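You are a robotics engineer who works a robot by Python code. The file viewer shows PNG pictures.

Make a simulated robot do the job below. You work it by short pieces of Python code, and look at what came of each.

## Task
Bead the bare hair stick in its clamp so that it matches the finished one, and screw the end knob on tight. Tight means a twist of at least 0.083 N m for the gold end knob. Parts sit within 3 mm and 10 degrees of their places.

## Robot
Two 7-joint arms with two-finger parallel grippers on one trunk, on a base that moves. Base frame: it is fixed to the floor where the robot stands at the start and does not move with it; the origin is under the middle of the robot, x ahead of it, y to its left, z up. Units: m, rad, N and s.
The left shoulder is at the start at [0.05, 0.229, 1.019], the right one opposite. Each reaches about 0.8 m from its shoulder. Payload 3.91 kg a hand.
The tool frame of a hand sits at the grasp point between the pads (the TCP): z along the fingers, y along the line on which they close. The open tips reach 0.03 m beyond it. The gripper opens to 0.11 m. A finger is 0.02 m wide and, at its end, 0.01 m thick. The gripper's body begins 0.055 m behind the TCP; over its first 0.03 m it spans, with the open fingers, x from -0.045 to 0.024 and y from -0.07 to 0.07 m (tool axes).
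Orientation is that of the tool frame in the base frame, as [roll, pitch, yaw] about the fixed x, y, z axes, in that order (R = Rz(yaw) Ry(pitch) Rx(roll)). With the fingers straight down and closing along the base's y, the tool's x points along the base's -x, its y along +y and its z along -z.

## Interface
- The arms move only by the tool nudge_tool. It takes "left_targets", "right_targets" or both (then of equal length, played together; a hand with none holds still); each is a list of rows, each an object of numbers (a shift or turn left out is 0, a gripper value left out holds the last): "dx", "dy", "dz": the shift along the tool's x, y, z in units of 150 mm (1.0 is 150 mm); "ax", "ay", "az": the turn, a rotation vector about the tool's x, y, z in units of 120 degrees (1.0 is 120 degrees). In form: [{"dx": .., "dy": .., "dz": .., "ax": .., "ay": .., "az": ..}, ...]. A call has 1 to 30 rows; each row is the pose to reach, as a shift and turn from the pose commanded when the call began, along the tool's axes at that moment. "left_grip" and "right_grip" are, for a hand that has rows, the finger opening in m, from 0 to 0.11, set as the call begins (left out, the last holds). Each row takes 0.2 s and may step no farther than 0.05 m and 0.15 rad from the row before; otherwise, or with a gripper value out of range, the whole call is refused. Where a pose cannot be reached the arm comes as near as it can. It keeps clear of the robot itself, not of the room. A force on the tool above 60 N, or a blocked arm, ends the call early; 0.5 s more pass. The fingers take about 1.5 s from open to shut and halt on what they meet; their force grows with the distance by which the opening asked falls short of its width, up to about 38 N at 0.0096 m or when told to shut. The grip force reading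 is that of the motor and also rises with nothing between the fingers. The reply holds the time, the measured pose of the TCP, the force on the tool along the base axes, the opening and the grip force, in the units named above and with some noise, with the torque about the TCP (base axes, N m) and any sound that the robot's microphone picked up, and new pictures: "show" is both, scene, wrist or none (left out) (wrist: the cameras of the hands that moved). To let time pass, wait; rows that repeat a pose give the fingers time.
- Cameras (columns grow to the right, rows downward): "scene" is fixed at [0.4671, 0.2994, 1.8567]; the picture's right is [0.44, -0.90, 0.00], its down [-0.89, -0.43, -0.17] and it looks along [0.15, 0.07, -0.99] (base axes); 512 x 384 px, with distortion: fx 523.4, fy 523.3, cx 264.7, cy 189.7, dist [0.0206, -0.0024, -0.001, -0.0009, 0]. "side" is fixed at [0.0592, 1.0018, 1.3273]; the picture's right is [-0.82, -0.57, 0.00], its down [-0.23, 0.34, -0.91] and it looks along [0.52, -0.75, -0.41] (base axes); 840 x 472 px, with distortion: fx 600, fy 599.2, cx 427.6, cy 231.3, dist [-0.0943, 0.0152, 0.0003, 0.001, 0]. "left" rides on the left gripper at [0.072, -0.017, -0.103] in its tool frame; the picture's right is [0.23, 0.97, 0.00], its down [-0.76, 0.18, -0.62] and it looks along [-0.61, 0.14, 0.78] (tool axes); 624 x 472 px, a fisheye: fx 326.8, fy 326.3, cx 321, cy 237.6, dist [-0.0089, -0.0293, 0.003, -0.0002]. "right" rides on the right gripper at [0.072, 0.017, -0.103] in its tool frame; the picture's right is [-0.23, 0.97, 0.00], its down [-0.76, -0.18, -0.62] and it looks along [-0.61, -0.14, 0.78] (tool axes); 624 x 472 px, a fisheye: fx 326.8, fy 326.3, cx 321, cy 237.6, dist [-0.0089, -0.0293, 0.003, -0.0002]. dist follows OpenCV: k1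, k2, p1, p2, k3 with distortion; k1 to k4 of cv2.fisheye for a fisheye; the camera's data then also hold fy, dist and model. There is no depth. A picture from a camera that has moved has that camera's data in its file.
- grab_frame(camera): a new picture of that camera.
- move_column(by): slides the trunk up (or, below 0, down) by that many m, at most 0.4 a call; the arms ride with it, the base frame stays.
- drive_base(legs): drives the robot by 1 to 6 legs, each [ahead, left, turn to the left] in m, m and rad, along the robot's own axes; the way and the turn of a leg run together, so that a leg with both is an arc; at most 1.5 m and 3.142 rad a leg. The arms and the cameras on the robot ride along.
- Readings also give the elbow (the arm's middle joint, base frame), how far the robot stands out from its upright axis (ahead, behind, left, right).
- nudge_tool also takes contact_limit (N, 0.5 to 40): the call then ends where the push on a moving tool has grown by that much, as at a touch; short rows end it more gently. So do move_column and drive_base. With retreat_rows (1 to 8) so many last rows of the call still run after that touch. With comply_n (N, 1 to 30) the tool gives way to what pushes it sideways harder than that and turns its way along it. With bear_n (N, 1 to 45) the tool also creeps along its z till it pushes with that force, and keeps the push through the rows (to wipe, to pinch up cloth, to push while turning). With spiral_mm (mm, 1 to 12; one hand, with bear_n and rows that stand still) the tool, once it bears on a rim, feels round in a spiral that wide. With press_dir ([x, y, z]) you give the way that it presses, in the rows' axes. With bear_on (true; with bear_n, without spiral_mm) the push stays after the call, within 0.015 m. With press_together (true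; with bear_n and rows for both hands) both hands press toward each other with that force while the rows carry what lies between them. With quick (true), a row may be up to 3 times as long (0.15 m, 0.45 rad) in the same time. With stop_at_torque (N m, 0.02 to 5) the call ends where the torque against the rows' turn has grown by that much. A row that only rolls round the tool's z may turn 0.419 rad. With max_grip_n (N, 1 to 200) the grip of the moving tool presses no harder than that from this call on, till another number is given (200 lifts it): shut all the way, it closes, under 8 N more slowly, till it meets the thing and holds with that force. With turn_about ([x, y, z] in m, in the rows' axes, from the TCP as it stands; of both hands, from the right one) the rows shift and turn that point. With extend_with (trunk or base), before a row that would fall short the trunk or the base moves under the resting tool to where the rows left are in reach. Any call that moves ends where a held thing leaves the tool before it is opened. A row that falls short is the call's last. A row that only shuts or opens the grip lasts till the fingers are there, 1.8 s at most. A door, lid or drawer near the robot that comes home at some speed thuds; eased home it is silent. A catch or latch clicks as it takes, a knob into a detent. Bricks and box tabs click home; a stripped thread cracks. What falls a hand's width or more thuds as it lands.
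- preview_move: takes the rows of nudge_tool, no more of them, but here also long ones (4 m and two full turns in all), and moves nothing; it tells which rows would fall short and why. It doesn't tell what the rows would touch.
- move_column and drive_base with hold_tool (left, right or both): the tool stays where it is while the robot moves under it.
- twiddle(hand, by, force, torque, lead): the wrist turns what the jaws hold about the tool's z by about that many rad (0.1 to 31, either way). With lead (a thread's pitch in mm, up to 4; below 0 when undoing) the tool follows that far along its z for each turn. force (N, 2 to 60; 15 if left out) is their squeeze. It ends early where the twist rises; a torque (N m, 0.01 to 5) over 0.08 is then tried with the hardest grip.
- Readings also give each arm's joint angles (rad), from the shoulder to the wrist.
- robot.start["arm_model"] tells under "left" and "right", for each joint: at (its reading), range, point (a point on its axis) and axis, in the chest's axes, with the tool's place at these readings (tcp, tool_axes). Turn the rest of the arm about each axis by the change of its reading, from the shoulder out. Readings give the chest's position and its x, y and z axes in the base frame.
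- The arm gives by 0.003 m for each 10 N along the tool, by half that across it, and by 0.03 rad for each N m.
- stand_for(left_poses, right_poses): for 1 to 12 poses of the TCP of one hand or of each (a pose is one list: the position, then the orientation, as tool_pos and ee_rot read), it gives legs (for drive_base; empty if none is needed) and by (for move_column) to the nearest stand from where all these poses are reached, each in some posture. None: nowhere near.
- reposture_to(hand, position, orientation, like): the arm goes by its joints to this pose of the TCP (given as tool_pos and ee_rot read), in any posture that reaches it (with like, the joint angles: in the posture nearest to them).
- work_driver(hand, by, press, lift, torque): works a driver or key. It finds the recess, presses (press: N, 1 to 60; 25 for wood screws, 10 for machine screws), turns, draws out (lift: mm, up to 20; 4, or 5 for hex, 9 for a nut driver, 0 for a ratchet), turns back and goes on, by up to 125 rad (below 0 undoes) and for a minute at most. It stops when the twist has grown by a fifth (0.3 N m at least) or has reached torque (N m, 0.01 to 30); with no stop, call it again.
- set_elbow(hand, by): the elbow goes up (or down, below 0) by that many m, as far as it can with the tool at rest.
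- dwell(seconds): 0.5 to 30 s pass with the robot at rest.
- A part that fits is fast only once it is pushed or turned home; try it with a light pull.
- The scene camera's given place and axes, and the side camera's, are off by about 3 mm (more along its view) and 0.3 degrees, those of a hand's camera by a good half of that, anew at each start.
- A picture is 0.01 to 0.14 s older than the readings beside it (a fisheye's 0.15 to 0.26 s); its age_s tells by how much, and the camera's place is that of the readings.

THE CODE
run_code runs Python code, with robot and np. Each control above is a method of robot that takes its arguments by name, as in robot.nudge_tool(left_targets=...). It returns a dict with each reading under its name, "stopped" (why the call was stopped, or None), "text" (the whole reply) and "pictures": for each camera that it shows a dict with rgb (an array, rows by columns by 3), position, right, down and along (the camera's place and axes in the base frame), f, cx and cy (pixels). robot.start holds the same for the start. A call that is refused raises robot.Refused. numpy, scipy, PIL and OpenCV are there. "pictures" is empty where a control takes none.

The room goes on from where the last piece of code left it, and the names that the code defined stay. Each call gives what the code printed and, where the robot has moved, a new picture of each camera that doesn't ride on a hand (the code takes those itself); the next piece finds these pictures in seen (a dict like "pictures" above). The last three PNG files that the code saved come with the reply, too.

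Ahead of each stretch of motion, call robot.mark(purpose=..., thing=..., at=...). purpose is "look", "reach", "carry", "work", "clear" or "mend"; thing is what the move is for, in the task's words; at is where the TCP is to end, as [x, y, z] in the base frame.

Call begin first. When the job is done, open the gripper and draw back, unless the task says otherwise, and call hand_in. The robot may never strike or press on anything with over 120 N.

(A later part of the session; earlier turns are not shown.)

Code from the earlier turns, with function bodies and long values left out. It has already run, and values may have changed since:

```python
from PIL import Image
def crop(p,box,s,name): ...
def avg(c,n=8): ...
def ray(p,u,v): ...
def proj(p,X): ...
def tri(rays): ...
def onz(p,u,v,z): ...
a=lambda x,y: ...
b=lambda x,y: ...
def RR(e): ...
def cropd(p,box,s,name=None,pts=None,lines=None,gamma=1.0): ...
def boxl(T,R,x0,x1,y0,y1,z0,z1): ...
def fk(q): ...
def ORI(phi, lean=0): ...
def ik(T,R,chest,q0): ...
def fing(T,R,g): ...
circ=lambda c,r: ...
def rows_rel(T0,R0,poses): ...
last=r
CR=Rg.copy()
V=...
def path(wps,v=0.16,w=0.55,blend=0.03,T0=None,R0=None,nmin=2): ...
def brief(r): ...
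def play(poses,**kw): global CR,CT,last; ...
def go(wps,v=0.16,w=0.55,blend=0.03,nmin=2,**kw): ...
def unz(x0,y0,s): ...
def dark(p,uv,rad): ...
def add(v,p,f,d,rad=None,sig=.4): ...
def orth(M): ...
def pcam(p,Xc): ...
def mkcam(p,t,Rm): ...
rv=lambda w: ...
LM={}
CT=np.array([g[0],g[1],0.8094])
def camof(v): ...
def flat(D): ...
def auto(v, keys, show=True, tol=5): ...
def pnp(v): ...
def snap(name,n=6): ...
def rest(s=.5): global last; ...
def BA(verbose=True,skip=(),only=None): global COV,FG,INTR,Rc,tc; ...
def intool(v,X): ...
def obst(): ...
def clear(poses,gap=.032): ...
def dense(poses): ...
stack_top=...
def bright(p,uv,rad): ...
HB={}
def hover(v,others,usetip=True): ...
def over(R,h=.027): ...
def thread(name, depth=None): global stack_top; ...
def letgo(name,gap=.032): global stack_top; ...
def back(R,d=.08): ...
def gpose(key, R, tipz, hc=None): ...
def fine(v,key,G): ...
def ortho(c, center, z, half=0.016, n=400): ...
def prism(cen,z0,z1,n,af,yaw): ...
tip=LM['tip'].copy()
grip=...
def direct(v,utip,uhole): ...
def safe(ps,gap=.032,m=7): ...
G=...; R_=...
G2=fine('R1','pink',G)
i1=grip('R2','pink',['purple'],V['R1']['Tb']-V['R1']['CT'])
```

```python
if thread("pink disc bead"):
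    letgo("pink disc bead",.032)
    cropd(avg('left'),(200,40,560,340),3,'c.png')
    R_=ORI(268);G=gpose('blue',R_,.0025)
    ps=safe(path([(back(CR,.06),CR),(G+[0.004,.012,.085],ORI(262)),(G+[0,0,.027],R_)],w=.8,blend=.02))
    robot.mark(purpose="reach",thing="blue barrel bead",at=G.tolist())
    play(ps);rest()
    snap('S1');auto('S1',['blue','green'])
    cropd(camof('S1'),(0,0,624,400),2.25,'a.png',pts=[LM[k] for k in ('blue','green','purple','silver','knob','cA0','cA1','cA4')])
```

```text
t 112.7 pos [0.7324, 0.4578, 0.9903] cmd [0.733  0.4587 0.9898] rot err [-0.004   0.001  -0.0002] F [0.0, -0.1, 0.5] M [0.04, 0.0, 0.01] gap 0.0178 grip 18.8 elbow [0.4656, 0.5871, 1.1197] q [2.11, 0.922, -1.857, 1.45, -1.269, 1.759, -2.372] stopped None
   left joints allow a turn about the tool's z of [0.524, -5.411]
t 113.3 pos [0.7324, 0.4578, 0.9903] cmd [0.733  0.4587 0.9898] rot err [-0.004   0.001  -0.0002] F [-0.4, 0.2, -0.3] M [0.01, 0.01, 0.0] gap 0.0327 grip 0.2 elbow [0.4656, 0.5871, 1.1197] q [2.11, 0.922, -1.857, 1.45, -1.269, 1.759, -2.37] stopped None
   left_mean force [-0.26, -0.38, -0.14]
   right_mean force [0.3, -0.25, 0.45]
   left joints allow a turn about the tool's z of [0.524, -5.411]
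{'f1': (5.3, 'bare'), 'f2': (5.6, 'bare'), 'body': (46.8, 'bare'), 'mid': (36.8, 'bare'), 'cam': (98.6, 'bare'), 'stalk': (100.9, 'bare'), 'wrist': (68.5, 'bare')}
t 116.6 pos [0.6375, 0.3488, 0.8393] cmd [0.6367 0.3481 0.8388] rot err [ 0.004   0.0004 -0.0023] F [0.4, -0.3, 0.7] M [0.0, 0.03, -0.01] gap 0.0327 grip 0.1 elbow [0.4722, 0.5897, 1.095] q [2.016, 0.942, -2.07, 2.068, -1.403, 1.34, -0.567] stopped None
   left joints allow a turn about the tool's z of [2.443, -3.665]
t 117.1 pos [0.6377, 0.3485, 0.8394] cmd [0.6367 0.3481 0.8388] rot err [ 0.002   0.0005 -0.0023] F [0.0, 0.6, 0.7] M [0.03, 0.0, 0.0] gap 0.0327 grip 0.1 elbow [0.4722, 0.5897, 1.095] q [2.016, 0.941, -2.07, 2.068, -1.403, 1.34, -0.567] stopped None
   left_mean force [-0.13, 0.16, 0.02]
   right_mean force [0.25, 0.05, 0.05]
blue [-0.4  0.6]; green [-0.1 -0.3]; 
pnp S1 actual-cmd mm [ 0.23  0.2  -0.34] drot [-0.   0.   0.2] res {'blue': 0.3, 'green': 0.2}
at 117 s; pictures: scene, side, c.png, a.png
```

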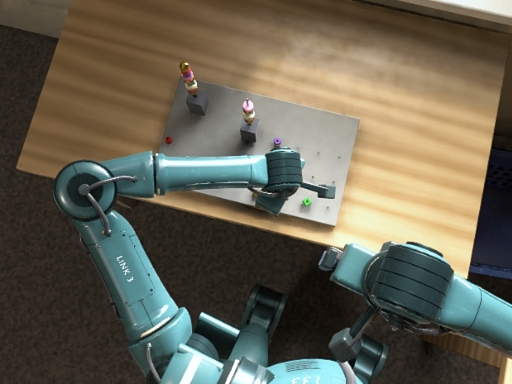

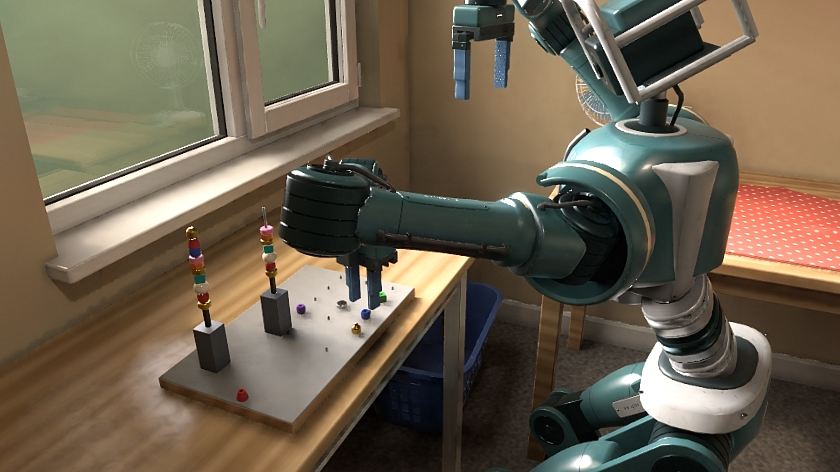

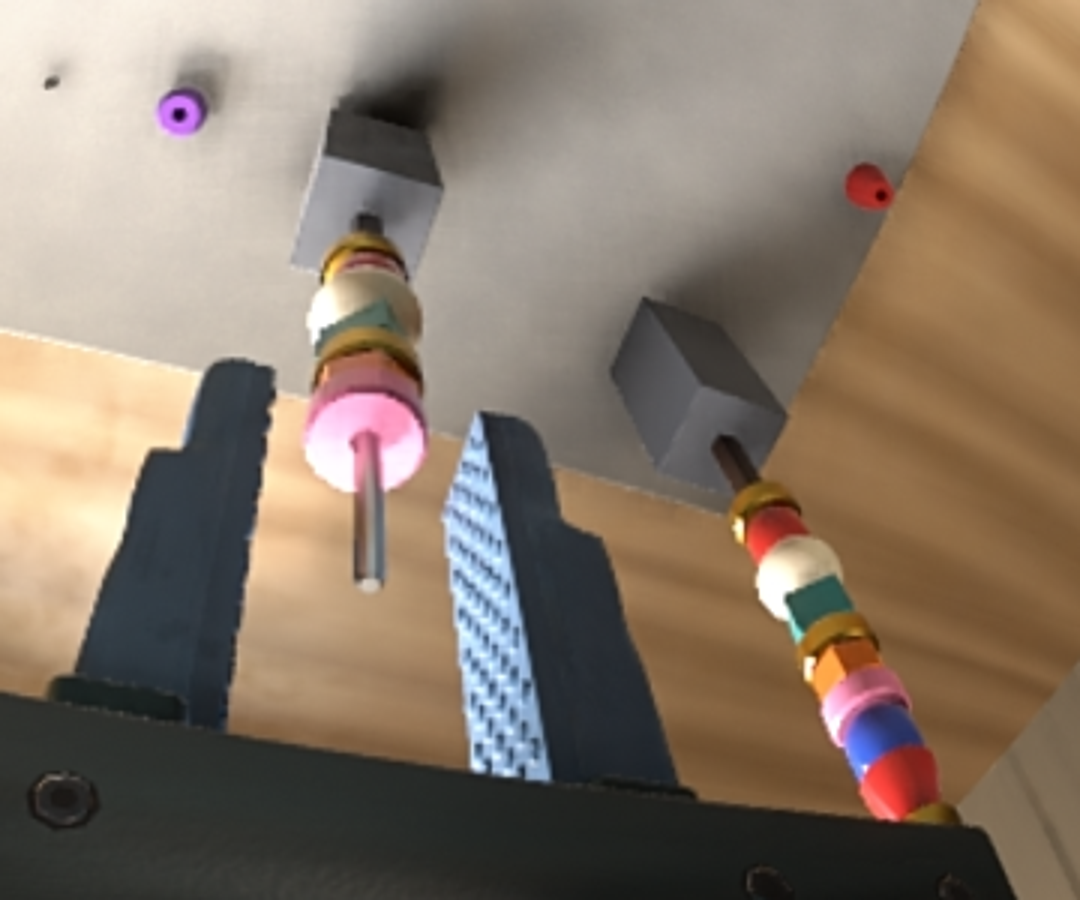

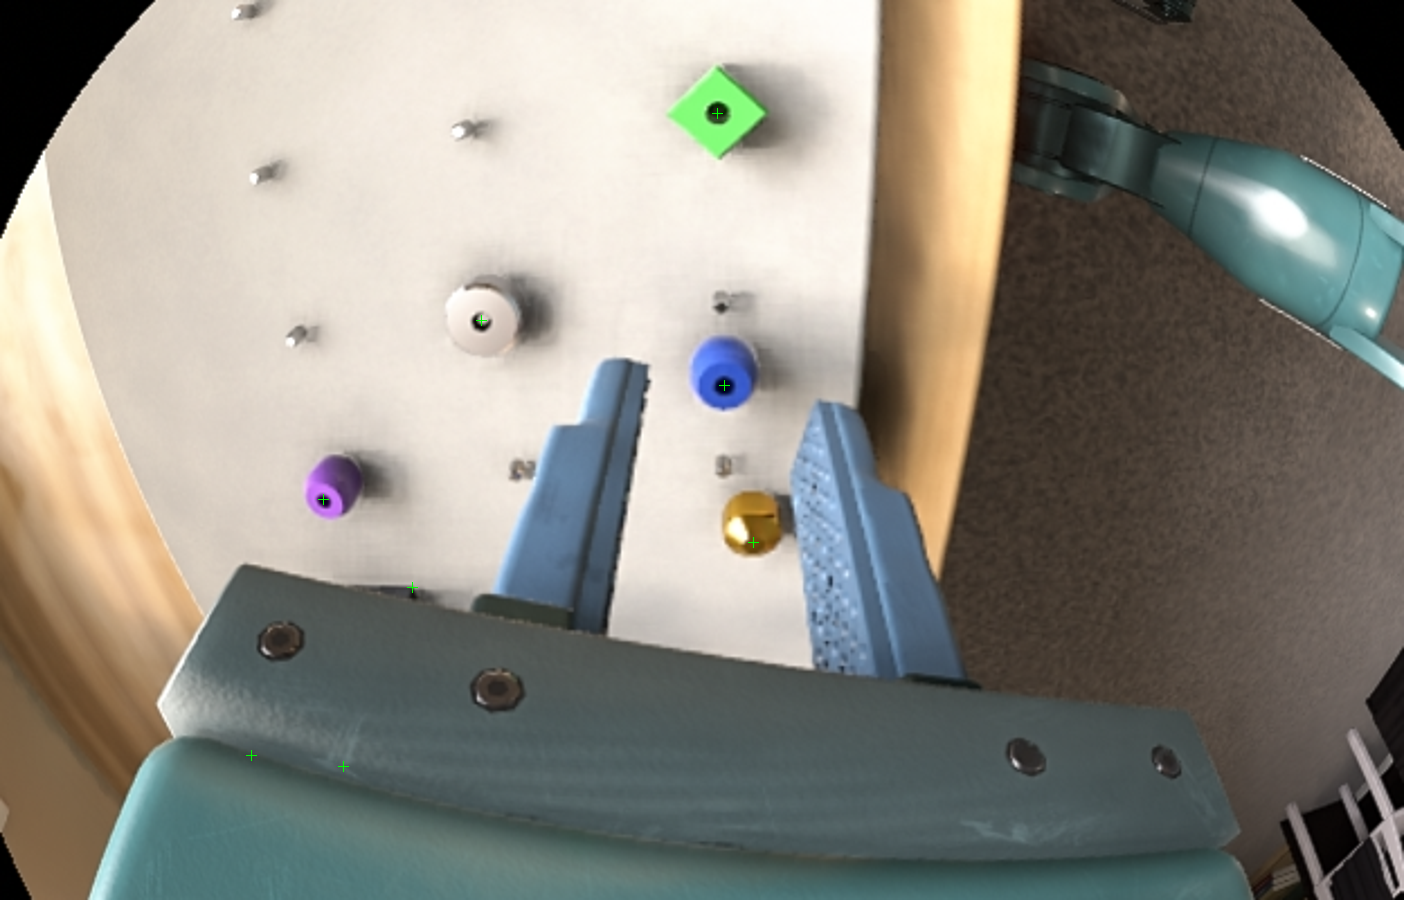

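```python
auto('S1',['purple'],tol=1.5);LM['blue'][2]=.7933
G2=fine('S1','blue',G)
go([(G2+[0,0,.012],R_),(G2,R_)],v=.06,blend=.005,left_grip=.026)
i1=grip('S2','blue',['purple','green'],V['S1']['Tb']-V['S1']['CT'])
if last['left_finger_gap']>.011:
    robot.mark(purpose="carry",thing="blue barrel bead",at=[float(tip[0]),float(tip[1]),0.998])
    Rt=ORI(197);H=over(Rt)
    play(safe(path([(CT+[0,0,.04],R_),([.70,.42,1.056],ORI(208)),(H,Rt)],w=.8),.015))
    i2=hover('S3',['purple','redcone'])
    Image.fromarray(np.hstack([i1,i2])).save('a.png')
```

```text
purple [-0.1  0.4]; 
pnp S1 actual-cmd mm [ 0.25  0.22 -0.54] drot [-0.1  0.2 -0.1] res {'blue': 0.2, 'green': 0.3, 'purple': 0.2}
fine mm [-0.2528 -0.6502  0.5443]
t 118.3 pos [0.6371, 0.3475, 0.8119] cmd [0.6364 0.3474 0.8123] rot err [ 0.002   0.0005 -0.0043] F [0.2, -0.9, -0.3] M [0.01, 0.01, -0.01] gap 0.0257 grip 0.1 elbow [0.4793, 0.5869, 1.0865] q [1.957, 0.934, -2.091, 2.068, -1.464, 1.288, -0.548] stopped None
   left joints allow a turn about the tool's z of [2.443, -3.491]
t 119.5 pos [0.637, 0.3476, 0.8119] cmd [0.6364 0.3474 0.8123] rot err [ 0.0021  0.0025 -0.0013] F [0.4, 0.6, -0.3] M [0.0, 0.02, 0.02] gap 0.0152 grip 18.3 elbow [0.4778, 0.5875, 1.0859] q [1.957, 0.934, -2.091, 2.07, -1.464, 1.288, -0.548] stopped None
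   left_mean force [-0.07, 0.06, -0.18]
   right_mean force [-0.42, 0.1, -0.08]
   left joints allow a turn about the tool's z of [2.443, -3.491]
purple [-0.1  1. ]; green [-1.1  0.2]; 
pnp S2 actual-cmd mm [ 0.    0.06 -0.82] drot [-0.1  0.2 -1.2] res {'purple': 0.4, 'green': 0.2}
hole px [320.6149 200.383 ] moved mm [-0.1507 -0.0611  0.    ]
{'key': 'blue', 'u': array([320.6149, 200.383 ]), 'top': array([-0.0001, -0.    ,  0.0182]), 'bot': array([-0.0001, -0.0001,  0.0322]), 'h': np.float64(0.014000000000000012), 'corr': array([-0.    ,  0.0002, -0.0274])}
{'f1': (28.2, 'bare'), 'f2': (29.6, 'bare'), 'body': (70.3, 'bare'), 'mid': (51.1, 'bare'), 'cam': (158.3, 'bare'), 'stalk': (138.9, 'bare'), 'wrist': (72.9, 'bare')}
t 122.4 pos [0.7326, 0.4583, 1.0576] cmd [0.7315 0.4583 1.0567] rot err [-0.0034  0.0021 -0.0001] F [0.9, 0.9, 0.2] M [0.02, -0.02, -0.01] gap 0.0152 grip 18.6 elbow [0.4699, 0.5668, 1.148] q [2.208, 0.84, -1.831, 1.3, -1.218, 1.895, -2.384] stopped None
   left joints allow a turn about the tool's z of [0.524, -5.585]
t 122.9 pos [0.7324, 0.458, 1.0574] cmd [0.7315 0.4583 1.0567] rot err [-0.0034  0.0021 -0.0001] F [-0.1, -0.3, -0.2] M [0.01, 0.03, 0.04] gap 0.0152 grip 18.6 elbow [0.4699, 0.5668, 1.148] q [2.208, 0.84, -1.831, 1.302, -1.218, 1.895, -2.382] stopped None
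   left_mean force [-0.01, 0.38, -0.5]
   right_mean force [0.19, -0.11, 0.3]
purple [-0.1 -0.3]; redcone [-0.2 -0.4]; 
pnp S3 actual-cmd mm [0.44 0.13 0.39] drot [ 0.3 -0.1 -0.1] res {'purple': 0.0, 'redcone': 0.1}
tip px off [ 0.1153 -0.1442]
pnp S3 actual-cmd mm [0.51 0.1  0.44] drot [ 0.3  0.  -0.1] res {'purple': 0.0, 'redcone': 0.1, 'tip': 0.0}
hole px change [-0.0828  0.1769]
bottom to tip mm [ -0.5447   0.1937 -27.4416] top-bot [ 0.0436  0.0871 13.9997]
at 123 s; pictures: scene, side, a.png
```

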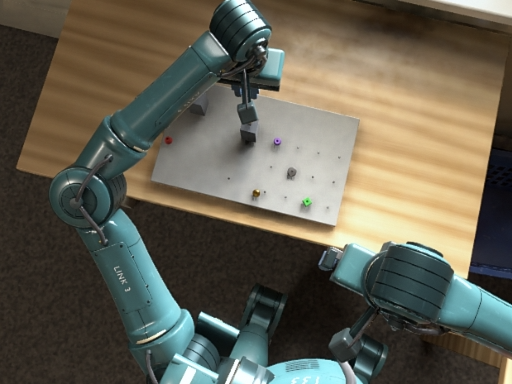

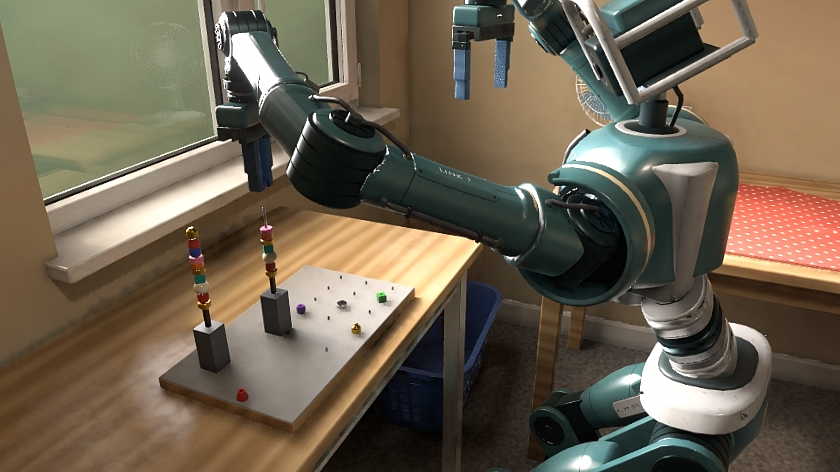

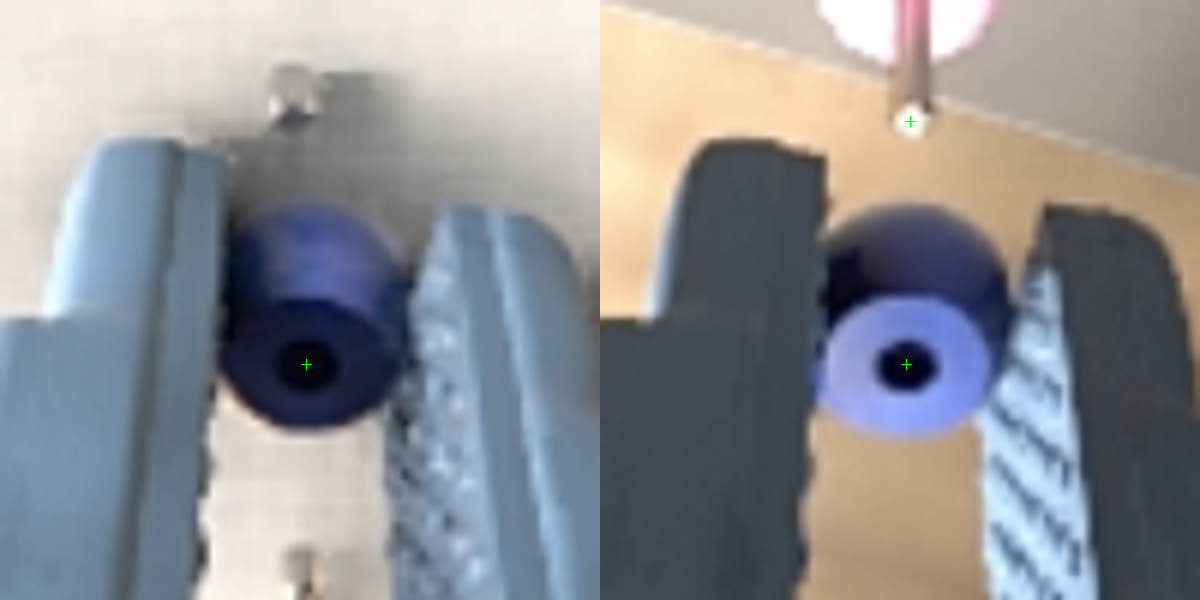

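```python
if thread("blue barrel bead"):
    letgo("blue barrel bead",.03)
    cropd(avg('left'),(200,40,560,340),3,'c.png')
    R_=ORI(197);G=gpose('redcone',R_,.0007)
    ps=safe(path([(back(CR,.07),CR),(G+[0.0,-.02,.085],R_),(G+[0,0,.027],R_)],blend=.02),.03)
    robot.mark(purpose="reach",thing="red cone bead",at=G.tolist())
    play(ps);rest()
    snap('T1');auto('T1',['redcone','purple'])
    cropd(camof('T1'),(0,0,624,400),2.25,'a.png',pts=[LM[k] for k in ('redcone','purple','bc1','cA0','cA1','cA2','cA5','cA6','cB0','cB3')])
    cropd(camof('T1'),(295,135,345,195),14,'b.png',gamma=.7)
```

```text
t 126.4 pos [0.7311, 0.4584, 0.9978] cmd [0.731  0.4585 0.998 ] rot err [-0.0034  0.0021 -0.0001] F [-0.1, 0.7, -0.6] M [0.02, 0.0, -0.01] gap 0.0152 grip 18.3 elbow [0.4687, 0.583, 1.1191] q [2.121, 0.918, -1.843, 1.44, -1.264, 1.784, -2.337] stopped None
   left joints allow a turn about the tool's z of [0.698, -5.411]
t 126.9 pos [0.7311, 0.4584, 0.9977] cmd [0.731  0.4585 0.998 ] rot err [-0.0034  0.0021 -0.0001] F [0.3, -0.1, 0.1] M [-0.03, 0.01, -0.04] gap 0.0299 grip 0.1 elbow [0.4687, 0.583, 1.1191] q [2.119, 0.918, -1.843, 1.44, -1.264, 1.784, -2.337] stopped None
   left_mean force [-0.01, 0.14, 0.09]
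   right_mean force [-0.19, -0.1, 0.09]
   left joints allow a turn about the tool's z of [0.698, -5.411]
{'f1': (4.2, 'bare'), 'f2': (3.8, 'bare'), 'body': (32.9, 'bare'), 'mid': (31.6, 'fin'), 'cam': (106.4, 'bare'), 'stalk': (104.1, 'fin'), 'wrist': (38.6, 'fin')}
t 129.8 pos [0.6428, 0.6084, 0.838] cmd [0.6426 0.6085 0.837 ] rot err [-0.0012 -0.0014 -0.0001] F [0.4, 0.8, -0.2] M [0.0, -0.03, -0.02] gap 0.0299 grip 0.0 elbow [0.3503, 0.6541, 1.0344] q [1.92, 1.447, -1.934, 1.677, -1.529, 1.55, -2.625] stopped None
   left joints allow a turn about the tool's z of [0.349, -5.585]
t 130.3 pos [0.6426, 0.6084, 0.8381] cmd [0.6426 0.6085 0.837 ] rot err [-0.0012 -0.0014 -0.0001] F [0.3, 0.2, -0.6] M [0.02, 0.01, 0.03] gap 0.0299 grip 0.0 elbow [0.3503, 0.6541, 1.0344] q [1.92, 1.449, -1.934, 1.677, -1.529, 1.55, -2.625] stopped None
   left_mean force [-0.02, 0.06, -0.31]
   right_mean force [-0.22, 0.25, -0.2]
redcone [ 0.2 -0.3]; purple [-0.4  0.1]; 
pnp T1 actual-cmd mm [0.27 0.01 0.13] drot [ 0.4  0.1 -0.2] res {'redcone': 0.1, 'purple': 0.2}
at 130 s; pictures: scene, side, c.png, a.png, b.png
```

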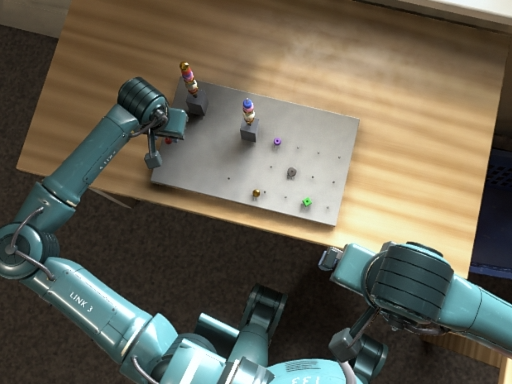

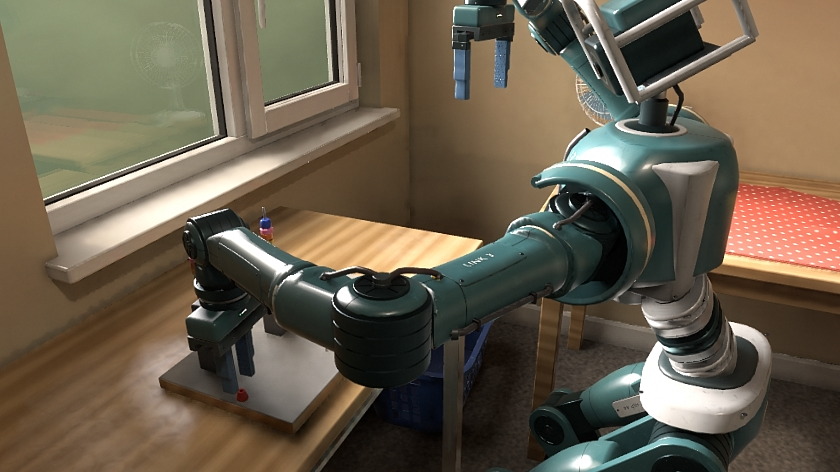

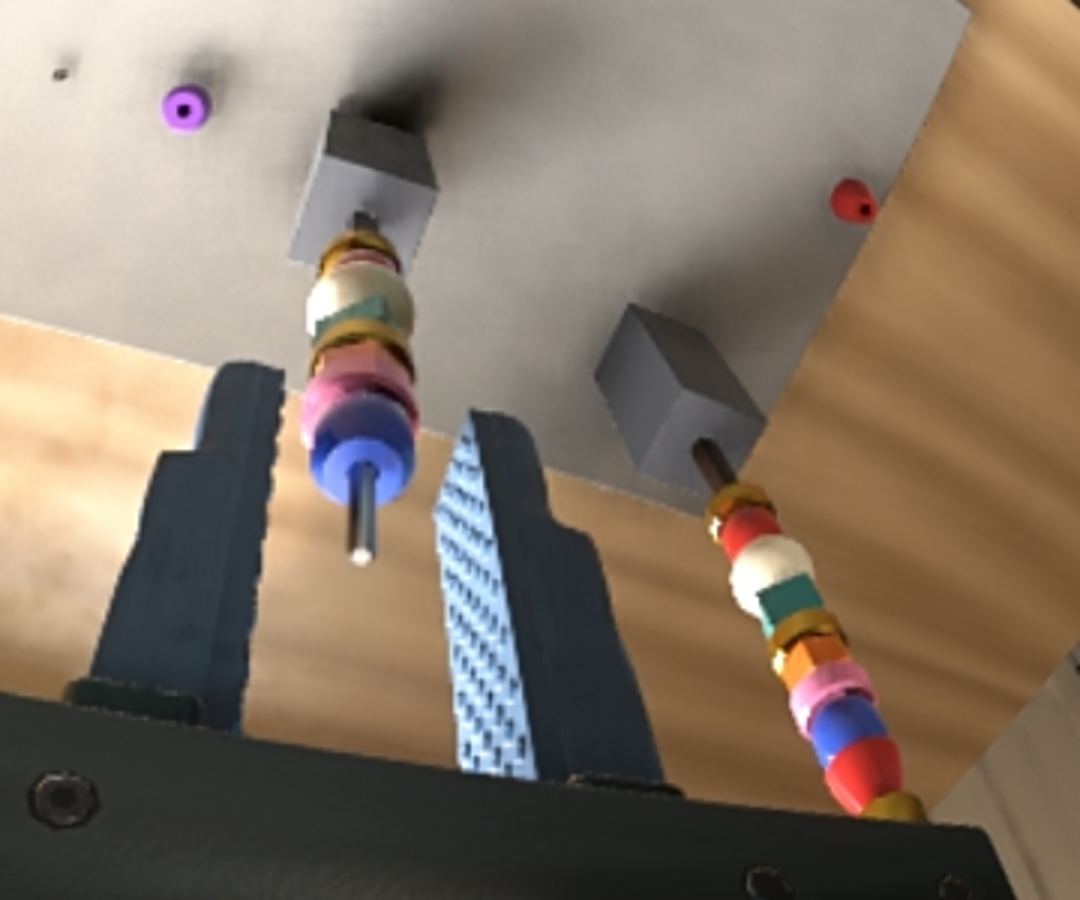

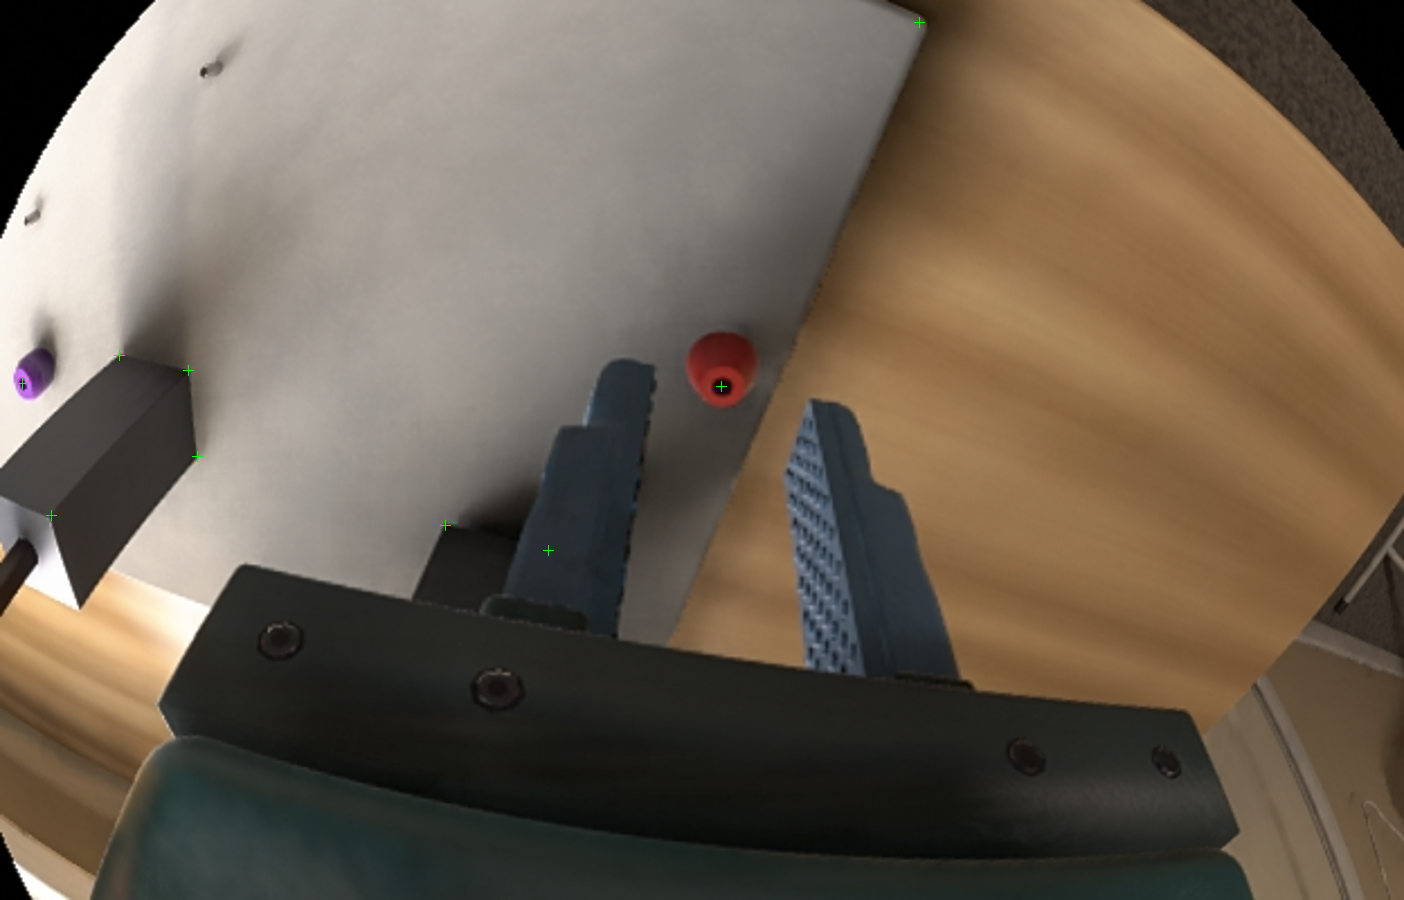

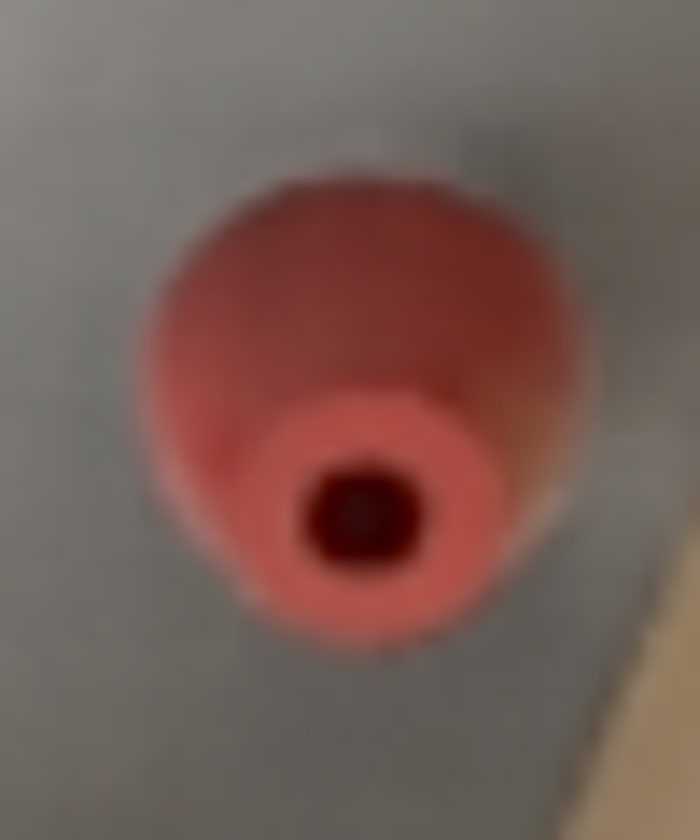

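```python
G2=fine('T1','redcone',G);G2[2]=.8096
go([(G2+[0,0,.012],R_),(G2,R_)],v=.05,blend=.005,left_grip=.026)
i1=grip('T2','redcone',[],V['T1']['Tb']-V['T1']['CT'])
if last['left_finger_gap']>.011:
    robot.mark(purpose="carry",thing="red cone bead",at=[float(tip[0]),float(tip[1]),1.01])
    go([(CT+[0,0,.02],R_)],v=.05)
    p=snap('T2b');print('hole change',dark(p,HB['u'],4.8)-HB['u'])
    Image.fromarray(np.hstack([i1,cropd(p,(270,140,370,240),6,gamma=.8)])).save('a.png')
```

```text
fine mm [-0.433  -0.4141 -0.1342]
t 131.5 pos [0.6416, 0.6079, 0.8105] cmd [0.6421 0.6081 0.8096] rot err [-0.0012 -0.0014 -0.0001] F [-0.2, 0.3, 0.6] M [-0.02, 0.01, 0.03] gap 0.026 grip 0.2 elbow [0.3441, 0.6529, 1.0317] q [1.864, 1.449, -1.955, 1.681, -1.545, 1.473, -2.621] stopped None
   left joints allow a turn about the tool's z of [0.349, -5.585]
t 132.9 pos [0.6415, 0.6078, 0.8104] cmd [0.6421 0.6081 0.8096] rot err [-0.0012 -0.0014 -0.0001] F [0.8, 0.0, 1.0] M [0.01, -0.01, 0.01] gap 0.0155 grip 18.4 elbow [0.3441, 0.6529, 1.0317] q [1.864, 1.449, -1.955, 1.682, -1.545, 1.473, -2.621] stopped None
   left_mean force [-0.12, -0.16, 0.28]
   right_mean force [-0.07, -0.04, 0.05]
   left joints allow a turn about the tool's z of [0.349, -5.585]
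hole px [320.2593 202.0092] moved mm [ 0.3775 -0.0391  0.    ]
{'key': 'redcone', 'u': array([320.2593, 202.0092]), 'top': array([-0.0004, -0.0001,  0.0173]), 'bot': array([-0.0004, -0.0001,  0.0304]), 'h': np.float64(0.013110060606364105), 'corr': array([-0.0005,  0.0002, -0.0274])}
t 134.1 pos [0.6429, 0.6083, 0.8292] cmd [0.6421 0.6081 0.8296] rot err [-0.0006 -0.0033 -0.0001] F [0.1, -1.0, 0.0] M [0.02, 0.01, -0.01] gap 0.0155 grip 18.8 elbow [0.3457, 0.6548, 1.0315] q [1.89, 1.452, -1.922, 1.684, -1.536, 1.532, -2.621] stopped None
   left joints allow a turn about the tool's z of [0.349, -5.585]
hole change [-0.0834 -0.102 ]
at 134 s; pictures: scene, side, a.png
```

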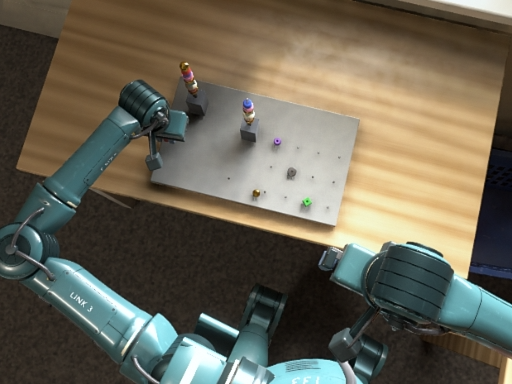

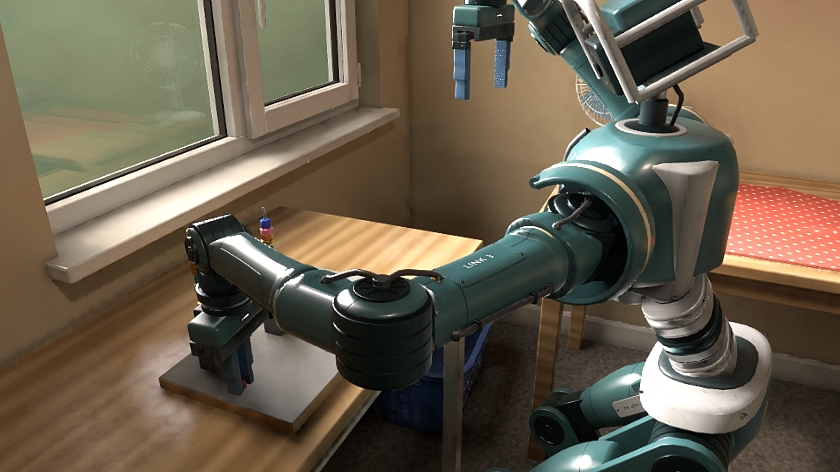

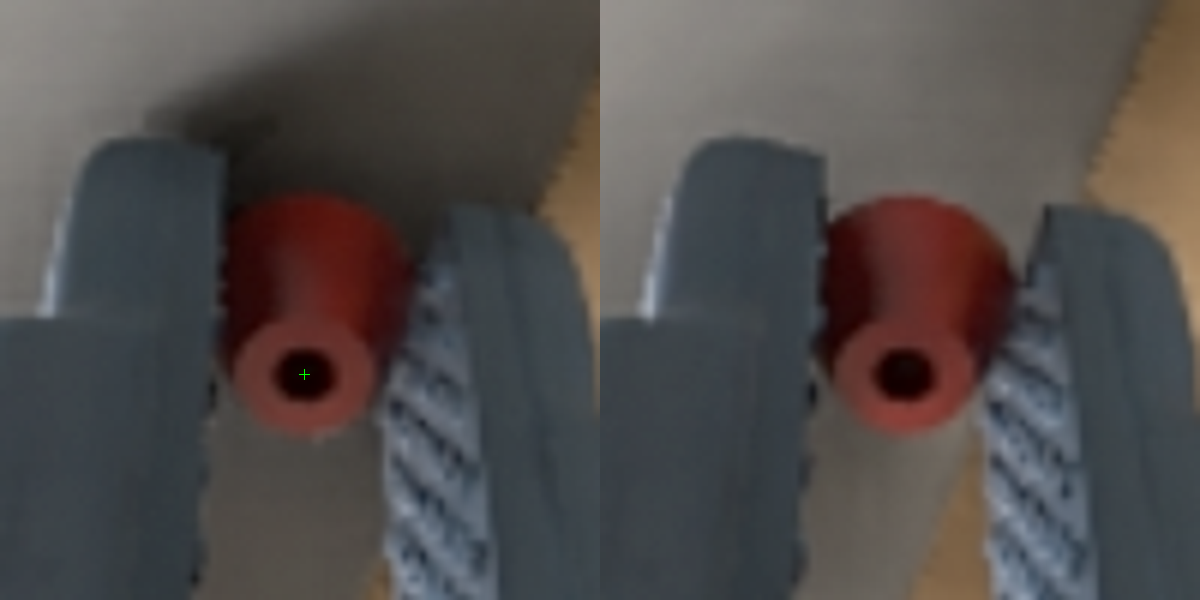

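```python
Rt=ORI(197);H=over(Rt)
play(safe(path([([.69,.498,1.054],Rt),(H,Rt)]),.016))
i2=hover('T3',['purple'])
c=camof('T3');Tb,Rb=V['T3']['Tb'],V['T3']['Rb']
cropd(c,(290,145,355,220),13,'a.png',pts=[tip,Tb+Rb@HB['top']],lines=[circ(Tb+Rb@HB['bot'],.008)])
print(stack_top)
```

```text
{'f1': (27.9, 'bare'), 'f2': (26.1, 'bare'), 'body': (34.8, 'bare'), 'mid': (21.4, 'fin'), 'cam': (121.9, 'bare'), 'stalk': (99.3, 'fin'), 'wrist': (25.5, 'fin')}
t 136.9 pos [0.7314, 0.4583, 1.0551] cmd [0.7312 0.4582 1.0549] rot err [-0.0012 -0.0014 -0.0001] F [0.3, -0.1, 0.8] M [0.03, -0.01, 0.01] gap 0.0155 grip 18.4 elbow [0.4712, 0.5717, 1.142] q [2.203, 0.85, -1.829, 1.321, -1.223, 1.887, -2.374] stopped None
   left joints allow a turn about the tool's z of [0.524, -5.585]
t 137.4 pos [0.7313, 0.4585, 1.055] cmd [0.7312 0.4582 1.0549] rot err [-0.0012 -0.0014 -0.0001] F [0.4, 0.3, -0.8] M [-0.02, -0.04, 0.0] gap 0.0155 grip 18.7 elbow [0.4712, 0.5717, 1.142] q [2.203, 0.85, -1.827, 1.321, -1.223, 1.887, -2.374] stopped None
   left_mean force [0.16, -0.11, 0.24]
   right_mean force [-0.05, -0.09, 0.0]
purple [0.3 0.3]; 
pnp T3 actual-cmd mm [-0.08 -0.19  0.04] drot [-0.3  0.1 -0. ] res {'purple': 0.1}
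tip px off [0.0236 1.0003]
pnp T3 actual-cmd mm [-0.39 -0.39 -0.32] drot [-0.1 -0.3  0.1] res {'purple': 0.2, 'tip': 0.1}
hole px change [-0.0419  0.0258]
bottom to tip mm [  0.2381   0.6298 -26.6771] top-bot [-0.0036  0.0017 13.1101]
0.9781814105164106
at 137 s; pictures: scene, side, a.png
```

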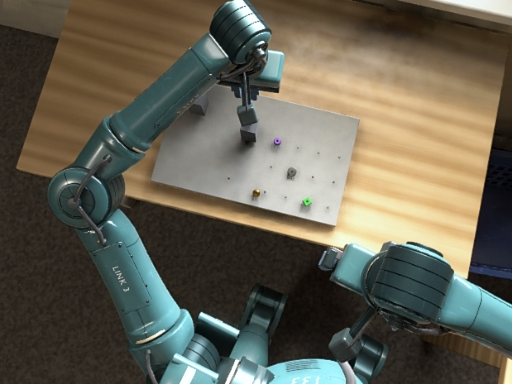

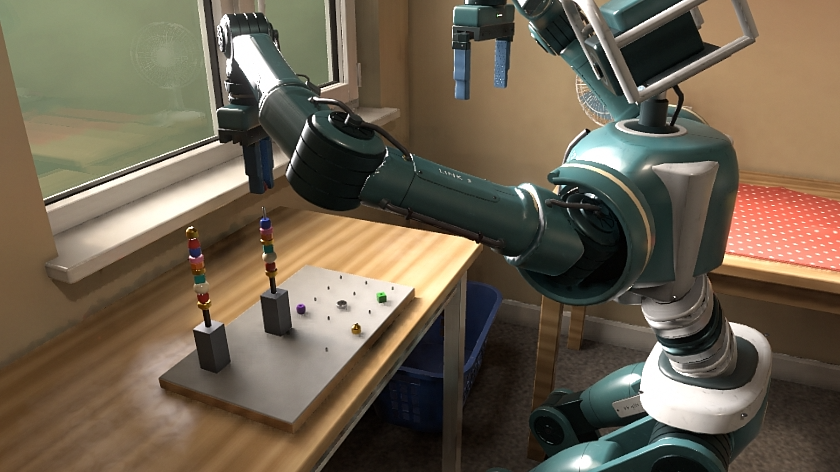

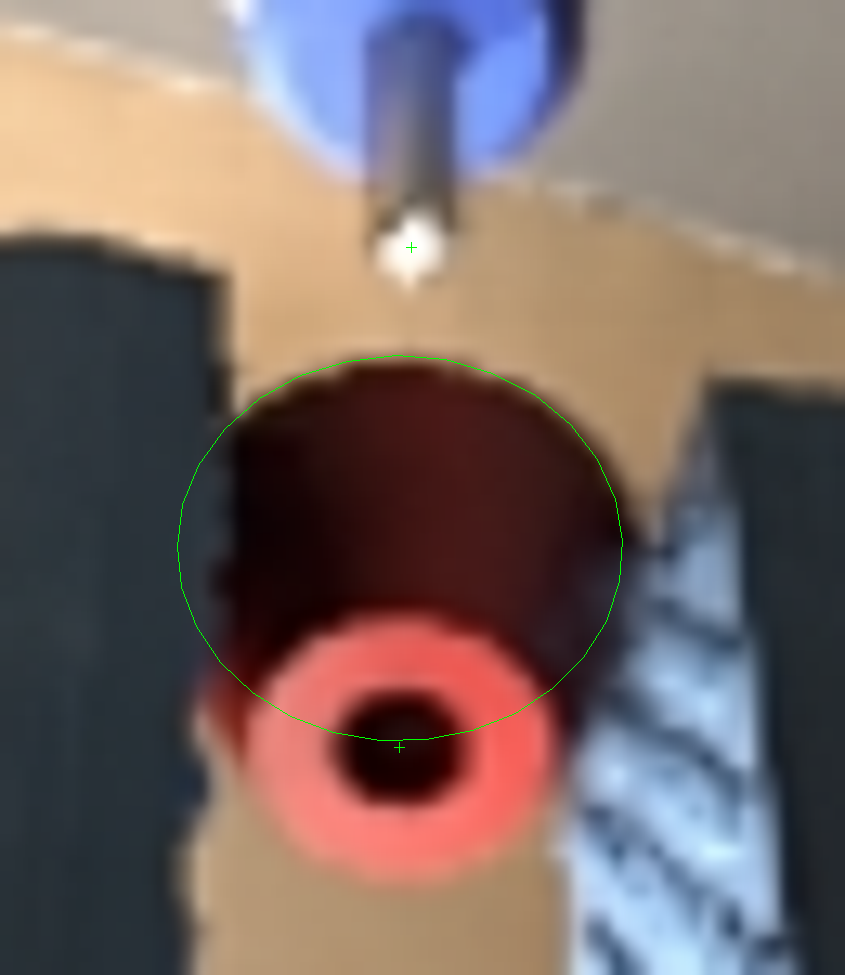

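```python
HB['corr'][0]+=.0001
if thread("red cone bead"):
    letgo("red cone bead",.031)
    snap('T4');cropd(V['T4']['p'],(200,40,560,340),3,'c.png')
    R_=ORI(278);G=gpose('knob',R_,.002)
    ps=safe(path([(back(CR,.06),CR),(G+[0.006,.006,.085],ORI(272)),(G+[0,0,.027],R_)],w=.8,blend=.02),.031)
    robot.mark(purpose="reach",thing="gold end knob",at=G.tolist())
    play(ps);rest()
    snap('U1');auto('U1',['green','purple'])
    cropd(camof('U1'),(0,0,624,400),2.25,'a.png',pts=[LM[k] for k in ('green','purple','silver','knob','cA0','cA1','cA4')])
    cropd(camof('U1'),(285,115,355,195),12,'b.png',gamma=.8,pts=[LM['knob']])
```

```text
t 140.2 pos [0.7313, 0.4577, 1.0112] cmd [0.7316 0.4589 1.0109] rot err [-0.0012 -0.0014 -0.0001] F [-0.6, 0.6, 0.0] M [0.02, -0.02, -0.03] gap 0.0155 grip 18.5 elbow [0.4687, 0.5812, 1.1256] q [2.138, 0.906, -1.836, 1.417, -1.257, 1.806, -2.344] stopped None
   left joints allow a turn about the tool's z of [0.698, -5.411]
t 140.8 pos [0.7313, 0.4578, 1.0111] cmd [0.7316 0.4589 1.0109] rot err [-0.0012 -0.0014 -0.0001] F [-1.2, -0.3, 0.3] M [-0.04, 0.0, 0.0] gap 0.0313 grip 0.1 elbow [0.4687, 0.5812, 1.1256] q [2.136, 0.906, -1.836, 1.417, -1.257, 1.806, -2.344] stopped None
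   left_mean force [0.56, 0.06, -0.04]
   right_mean force [-0.14, -0.08, -0.34]
   left joints allow a turn about the tool's z of [0.698, -5.411]
{'f1': (4.9, 'bare'), 'f2': (4.1, 'bare'), 'body': (37.8, 'bare'), 'mid': (34.3, 'bare'), 'cam': (117.1, 'bare'), 'stalk': (108.7, 'bare'), 'wrist': (65.3, 'bare')}
Traceback (most recent call last):
  File "code46", line 9, in <module>
    play(ps);rest()
    ~~~~^^^^
  File "code11", line 20, in play
    r=robot.nudge_tool(left_targets=rows_rel(CT,CR,poses),**kw);last=r
Refused: row 5 steps farther than a row can; nothing moved
at 141 s; pictures: scene, side, c.png
```

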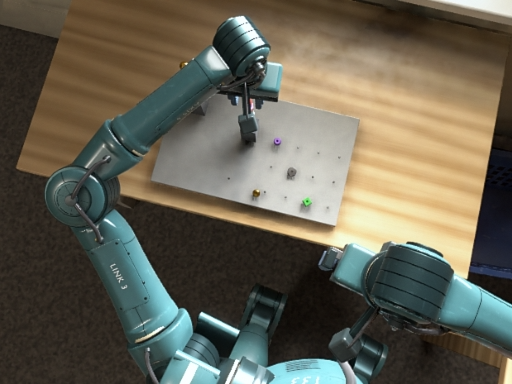

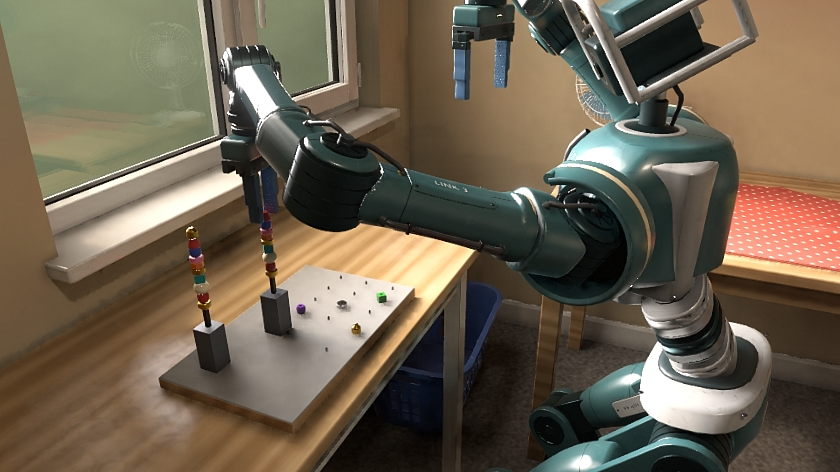

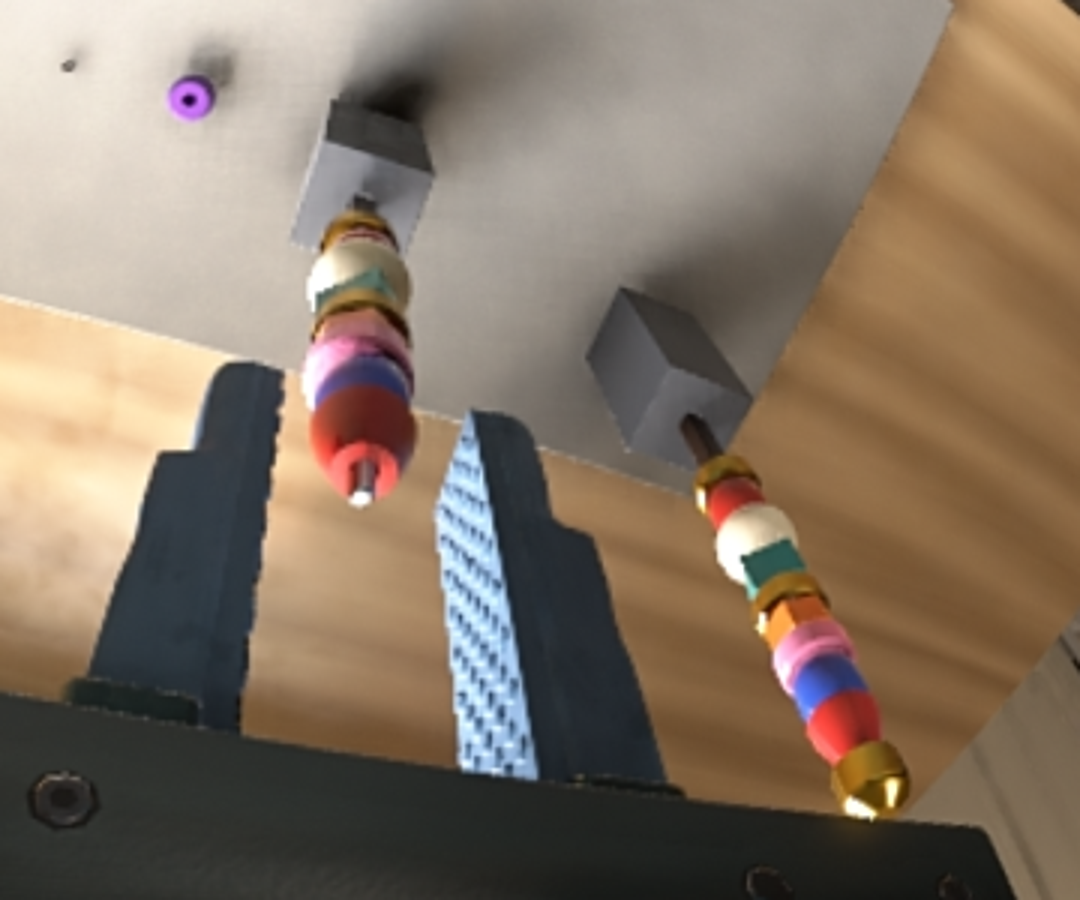

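```python
ps=safe(path([(back(CR,.06),CR),(G+[0.006,.006,.085],ORI(272)),(G+[0,0,.027],R_)],w=.7,blend=.02),.031)
robot.mark(purpose="reach",thing="gold end knob",at=G.tolist())
play(ps);rest()
snap('U1');auto('U1',['green','purple'])
cropd(camof('U1'),(0,0,624,400),2.25,'a.png',pts=[LM[k] for k in ('green','purple','silver','knob','cA0','cA1','cA4')])
cropd(camof('U1'),(285,115,355,195),12,'b.png',gamma=.8,pts=[LM['knob']])
cropd(avg('side'),(170,190,300,330),8,'c.png')
```

```text
{'f1': (4.9, 'bare'), 'f2': (4.1, 'bare'), 'body': (37.8, 'bare'), 'mid': (34.4, 'bare'), 'cam': (117.1, 'bare'), 'stalk': (108.8, 'bare'), 'wrist': (65.4, 'bare')}
t 144.3 pos [0.6209, 0.3909, 0.8387] cmd [0.6206 0.3911 0.8383] rot err [-0.0021  0.0003  0.0022] F [0.0, -0.4, 0.0] M [-0.01, 0.04, 0.03] gap 0.0313 grip 0.1 elbow [0.4297, 0.624, 1.08] q [2.039, 1.114, -2.082, 2.126, -1.442, 1.391, -0.482] stopped None
   left joints allow a turn about the tool's z of [2.443, -3.491]
t 144.8 pos [0.621, 0.3909, 0.839] cmd [0.6206 0.3911 0.8383] rot err [-0.0021  0.0003  0.0022] F [0.6, 0.6, 0.9] M [0.01, 0.0, 0.0] gap 0.0313 grip 0.0 elbow [0.4297, 0.624, 1.08] q [2.04, 1.114, -2.082, 2.126, -1.44, 1.391, -0.483] stopped None
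   left_mean force [-0.02, -0.17, 0.03]
   right_mean force [0.22, 0.16, 0.08]
green [nan nan]; purple [-1.7  0.8]; 
pnp U1 actual-cmd mm [-0.49 -0.4  -0.35] drot [-0.1  0.3 -0.1] res {'purple': 0.2}
at 145 s; pictures: scene, side, a.png, b.png, c.png
```

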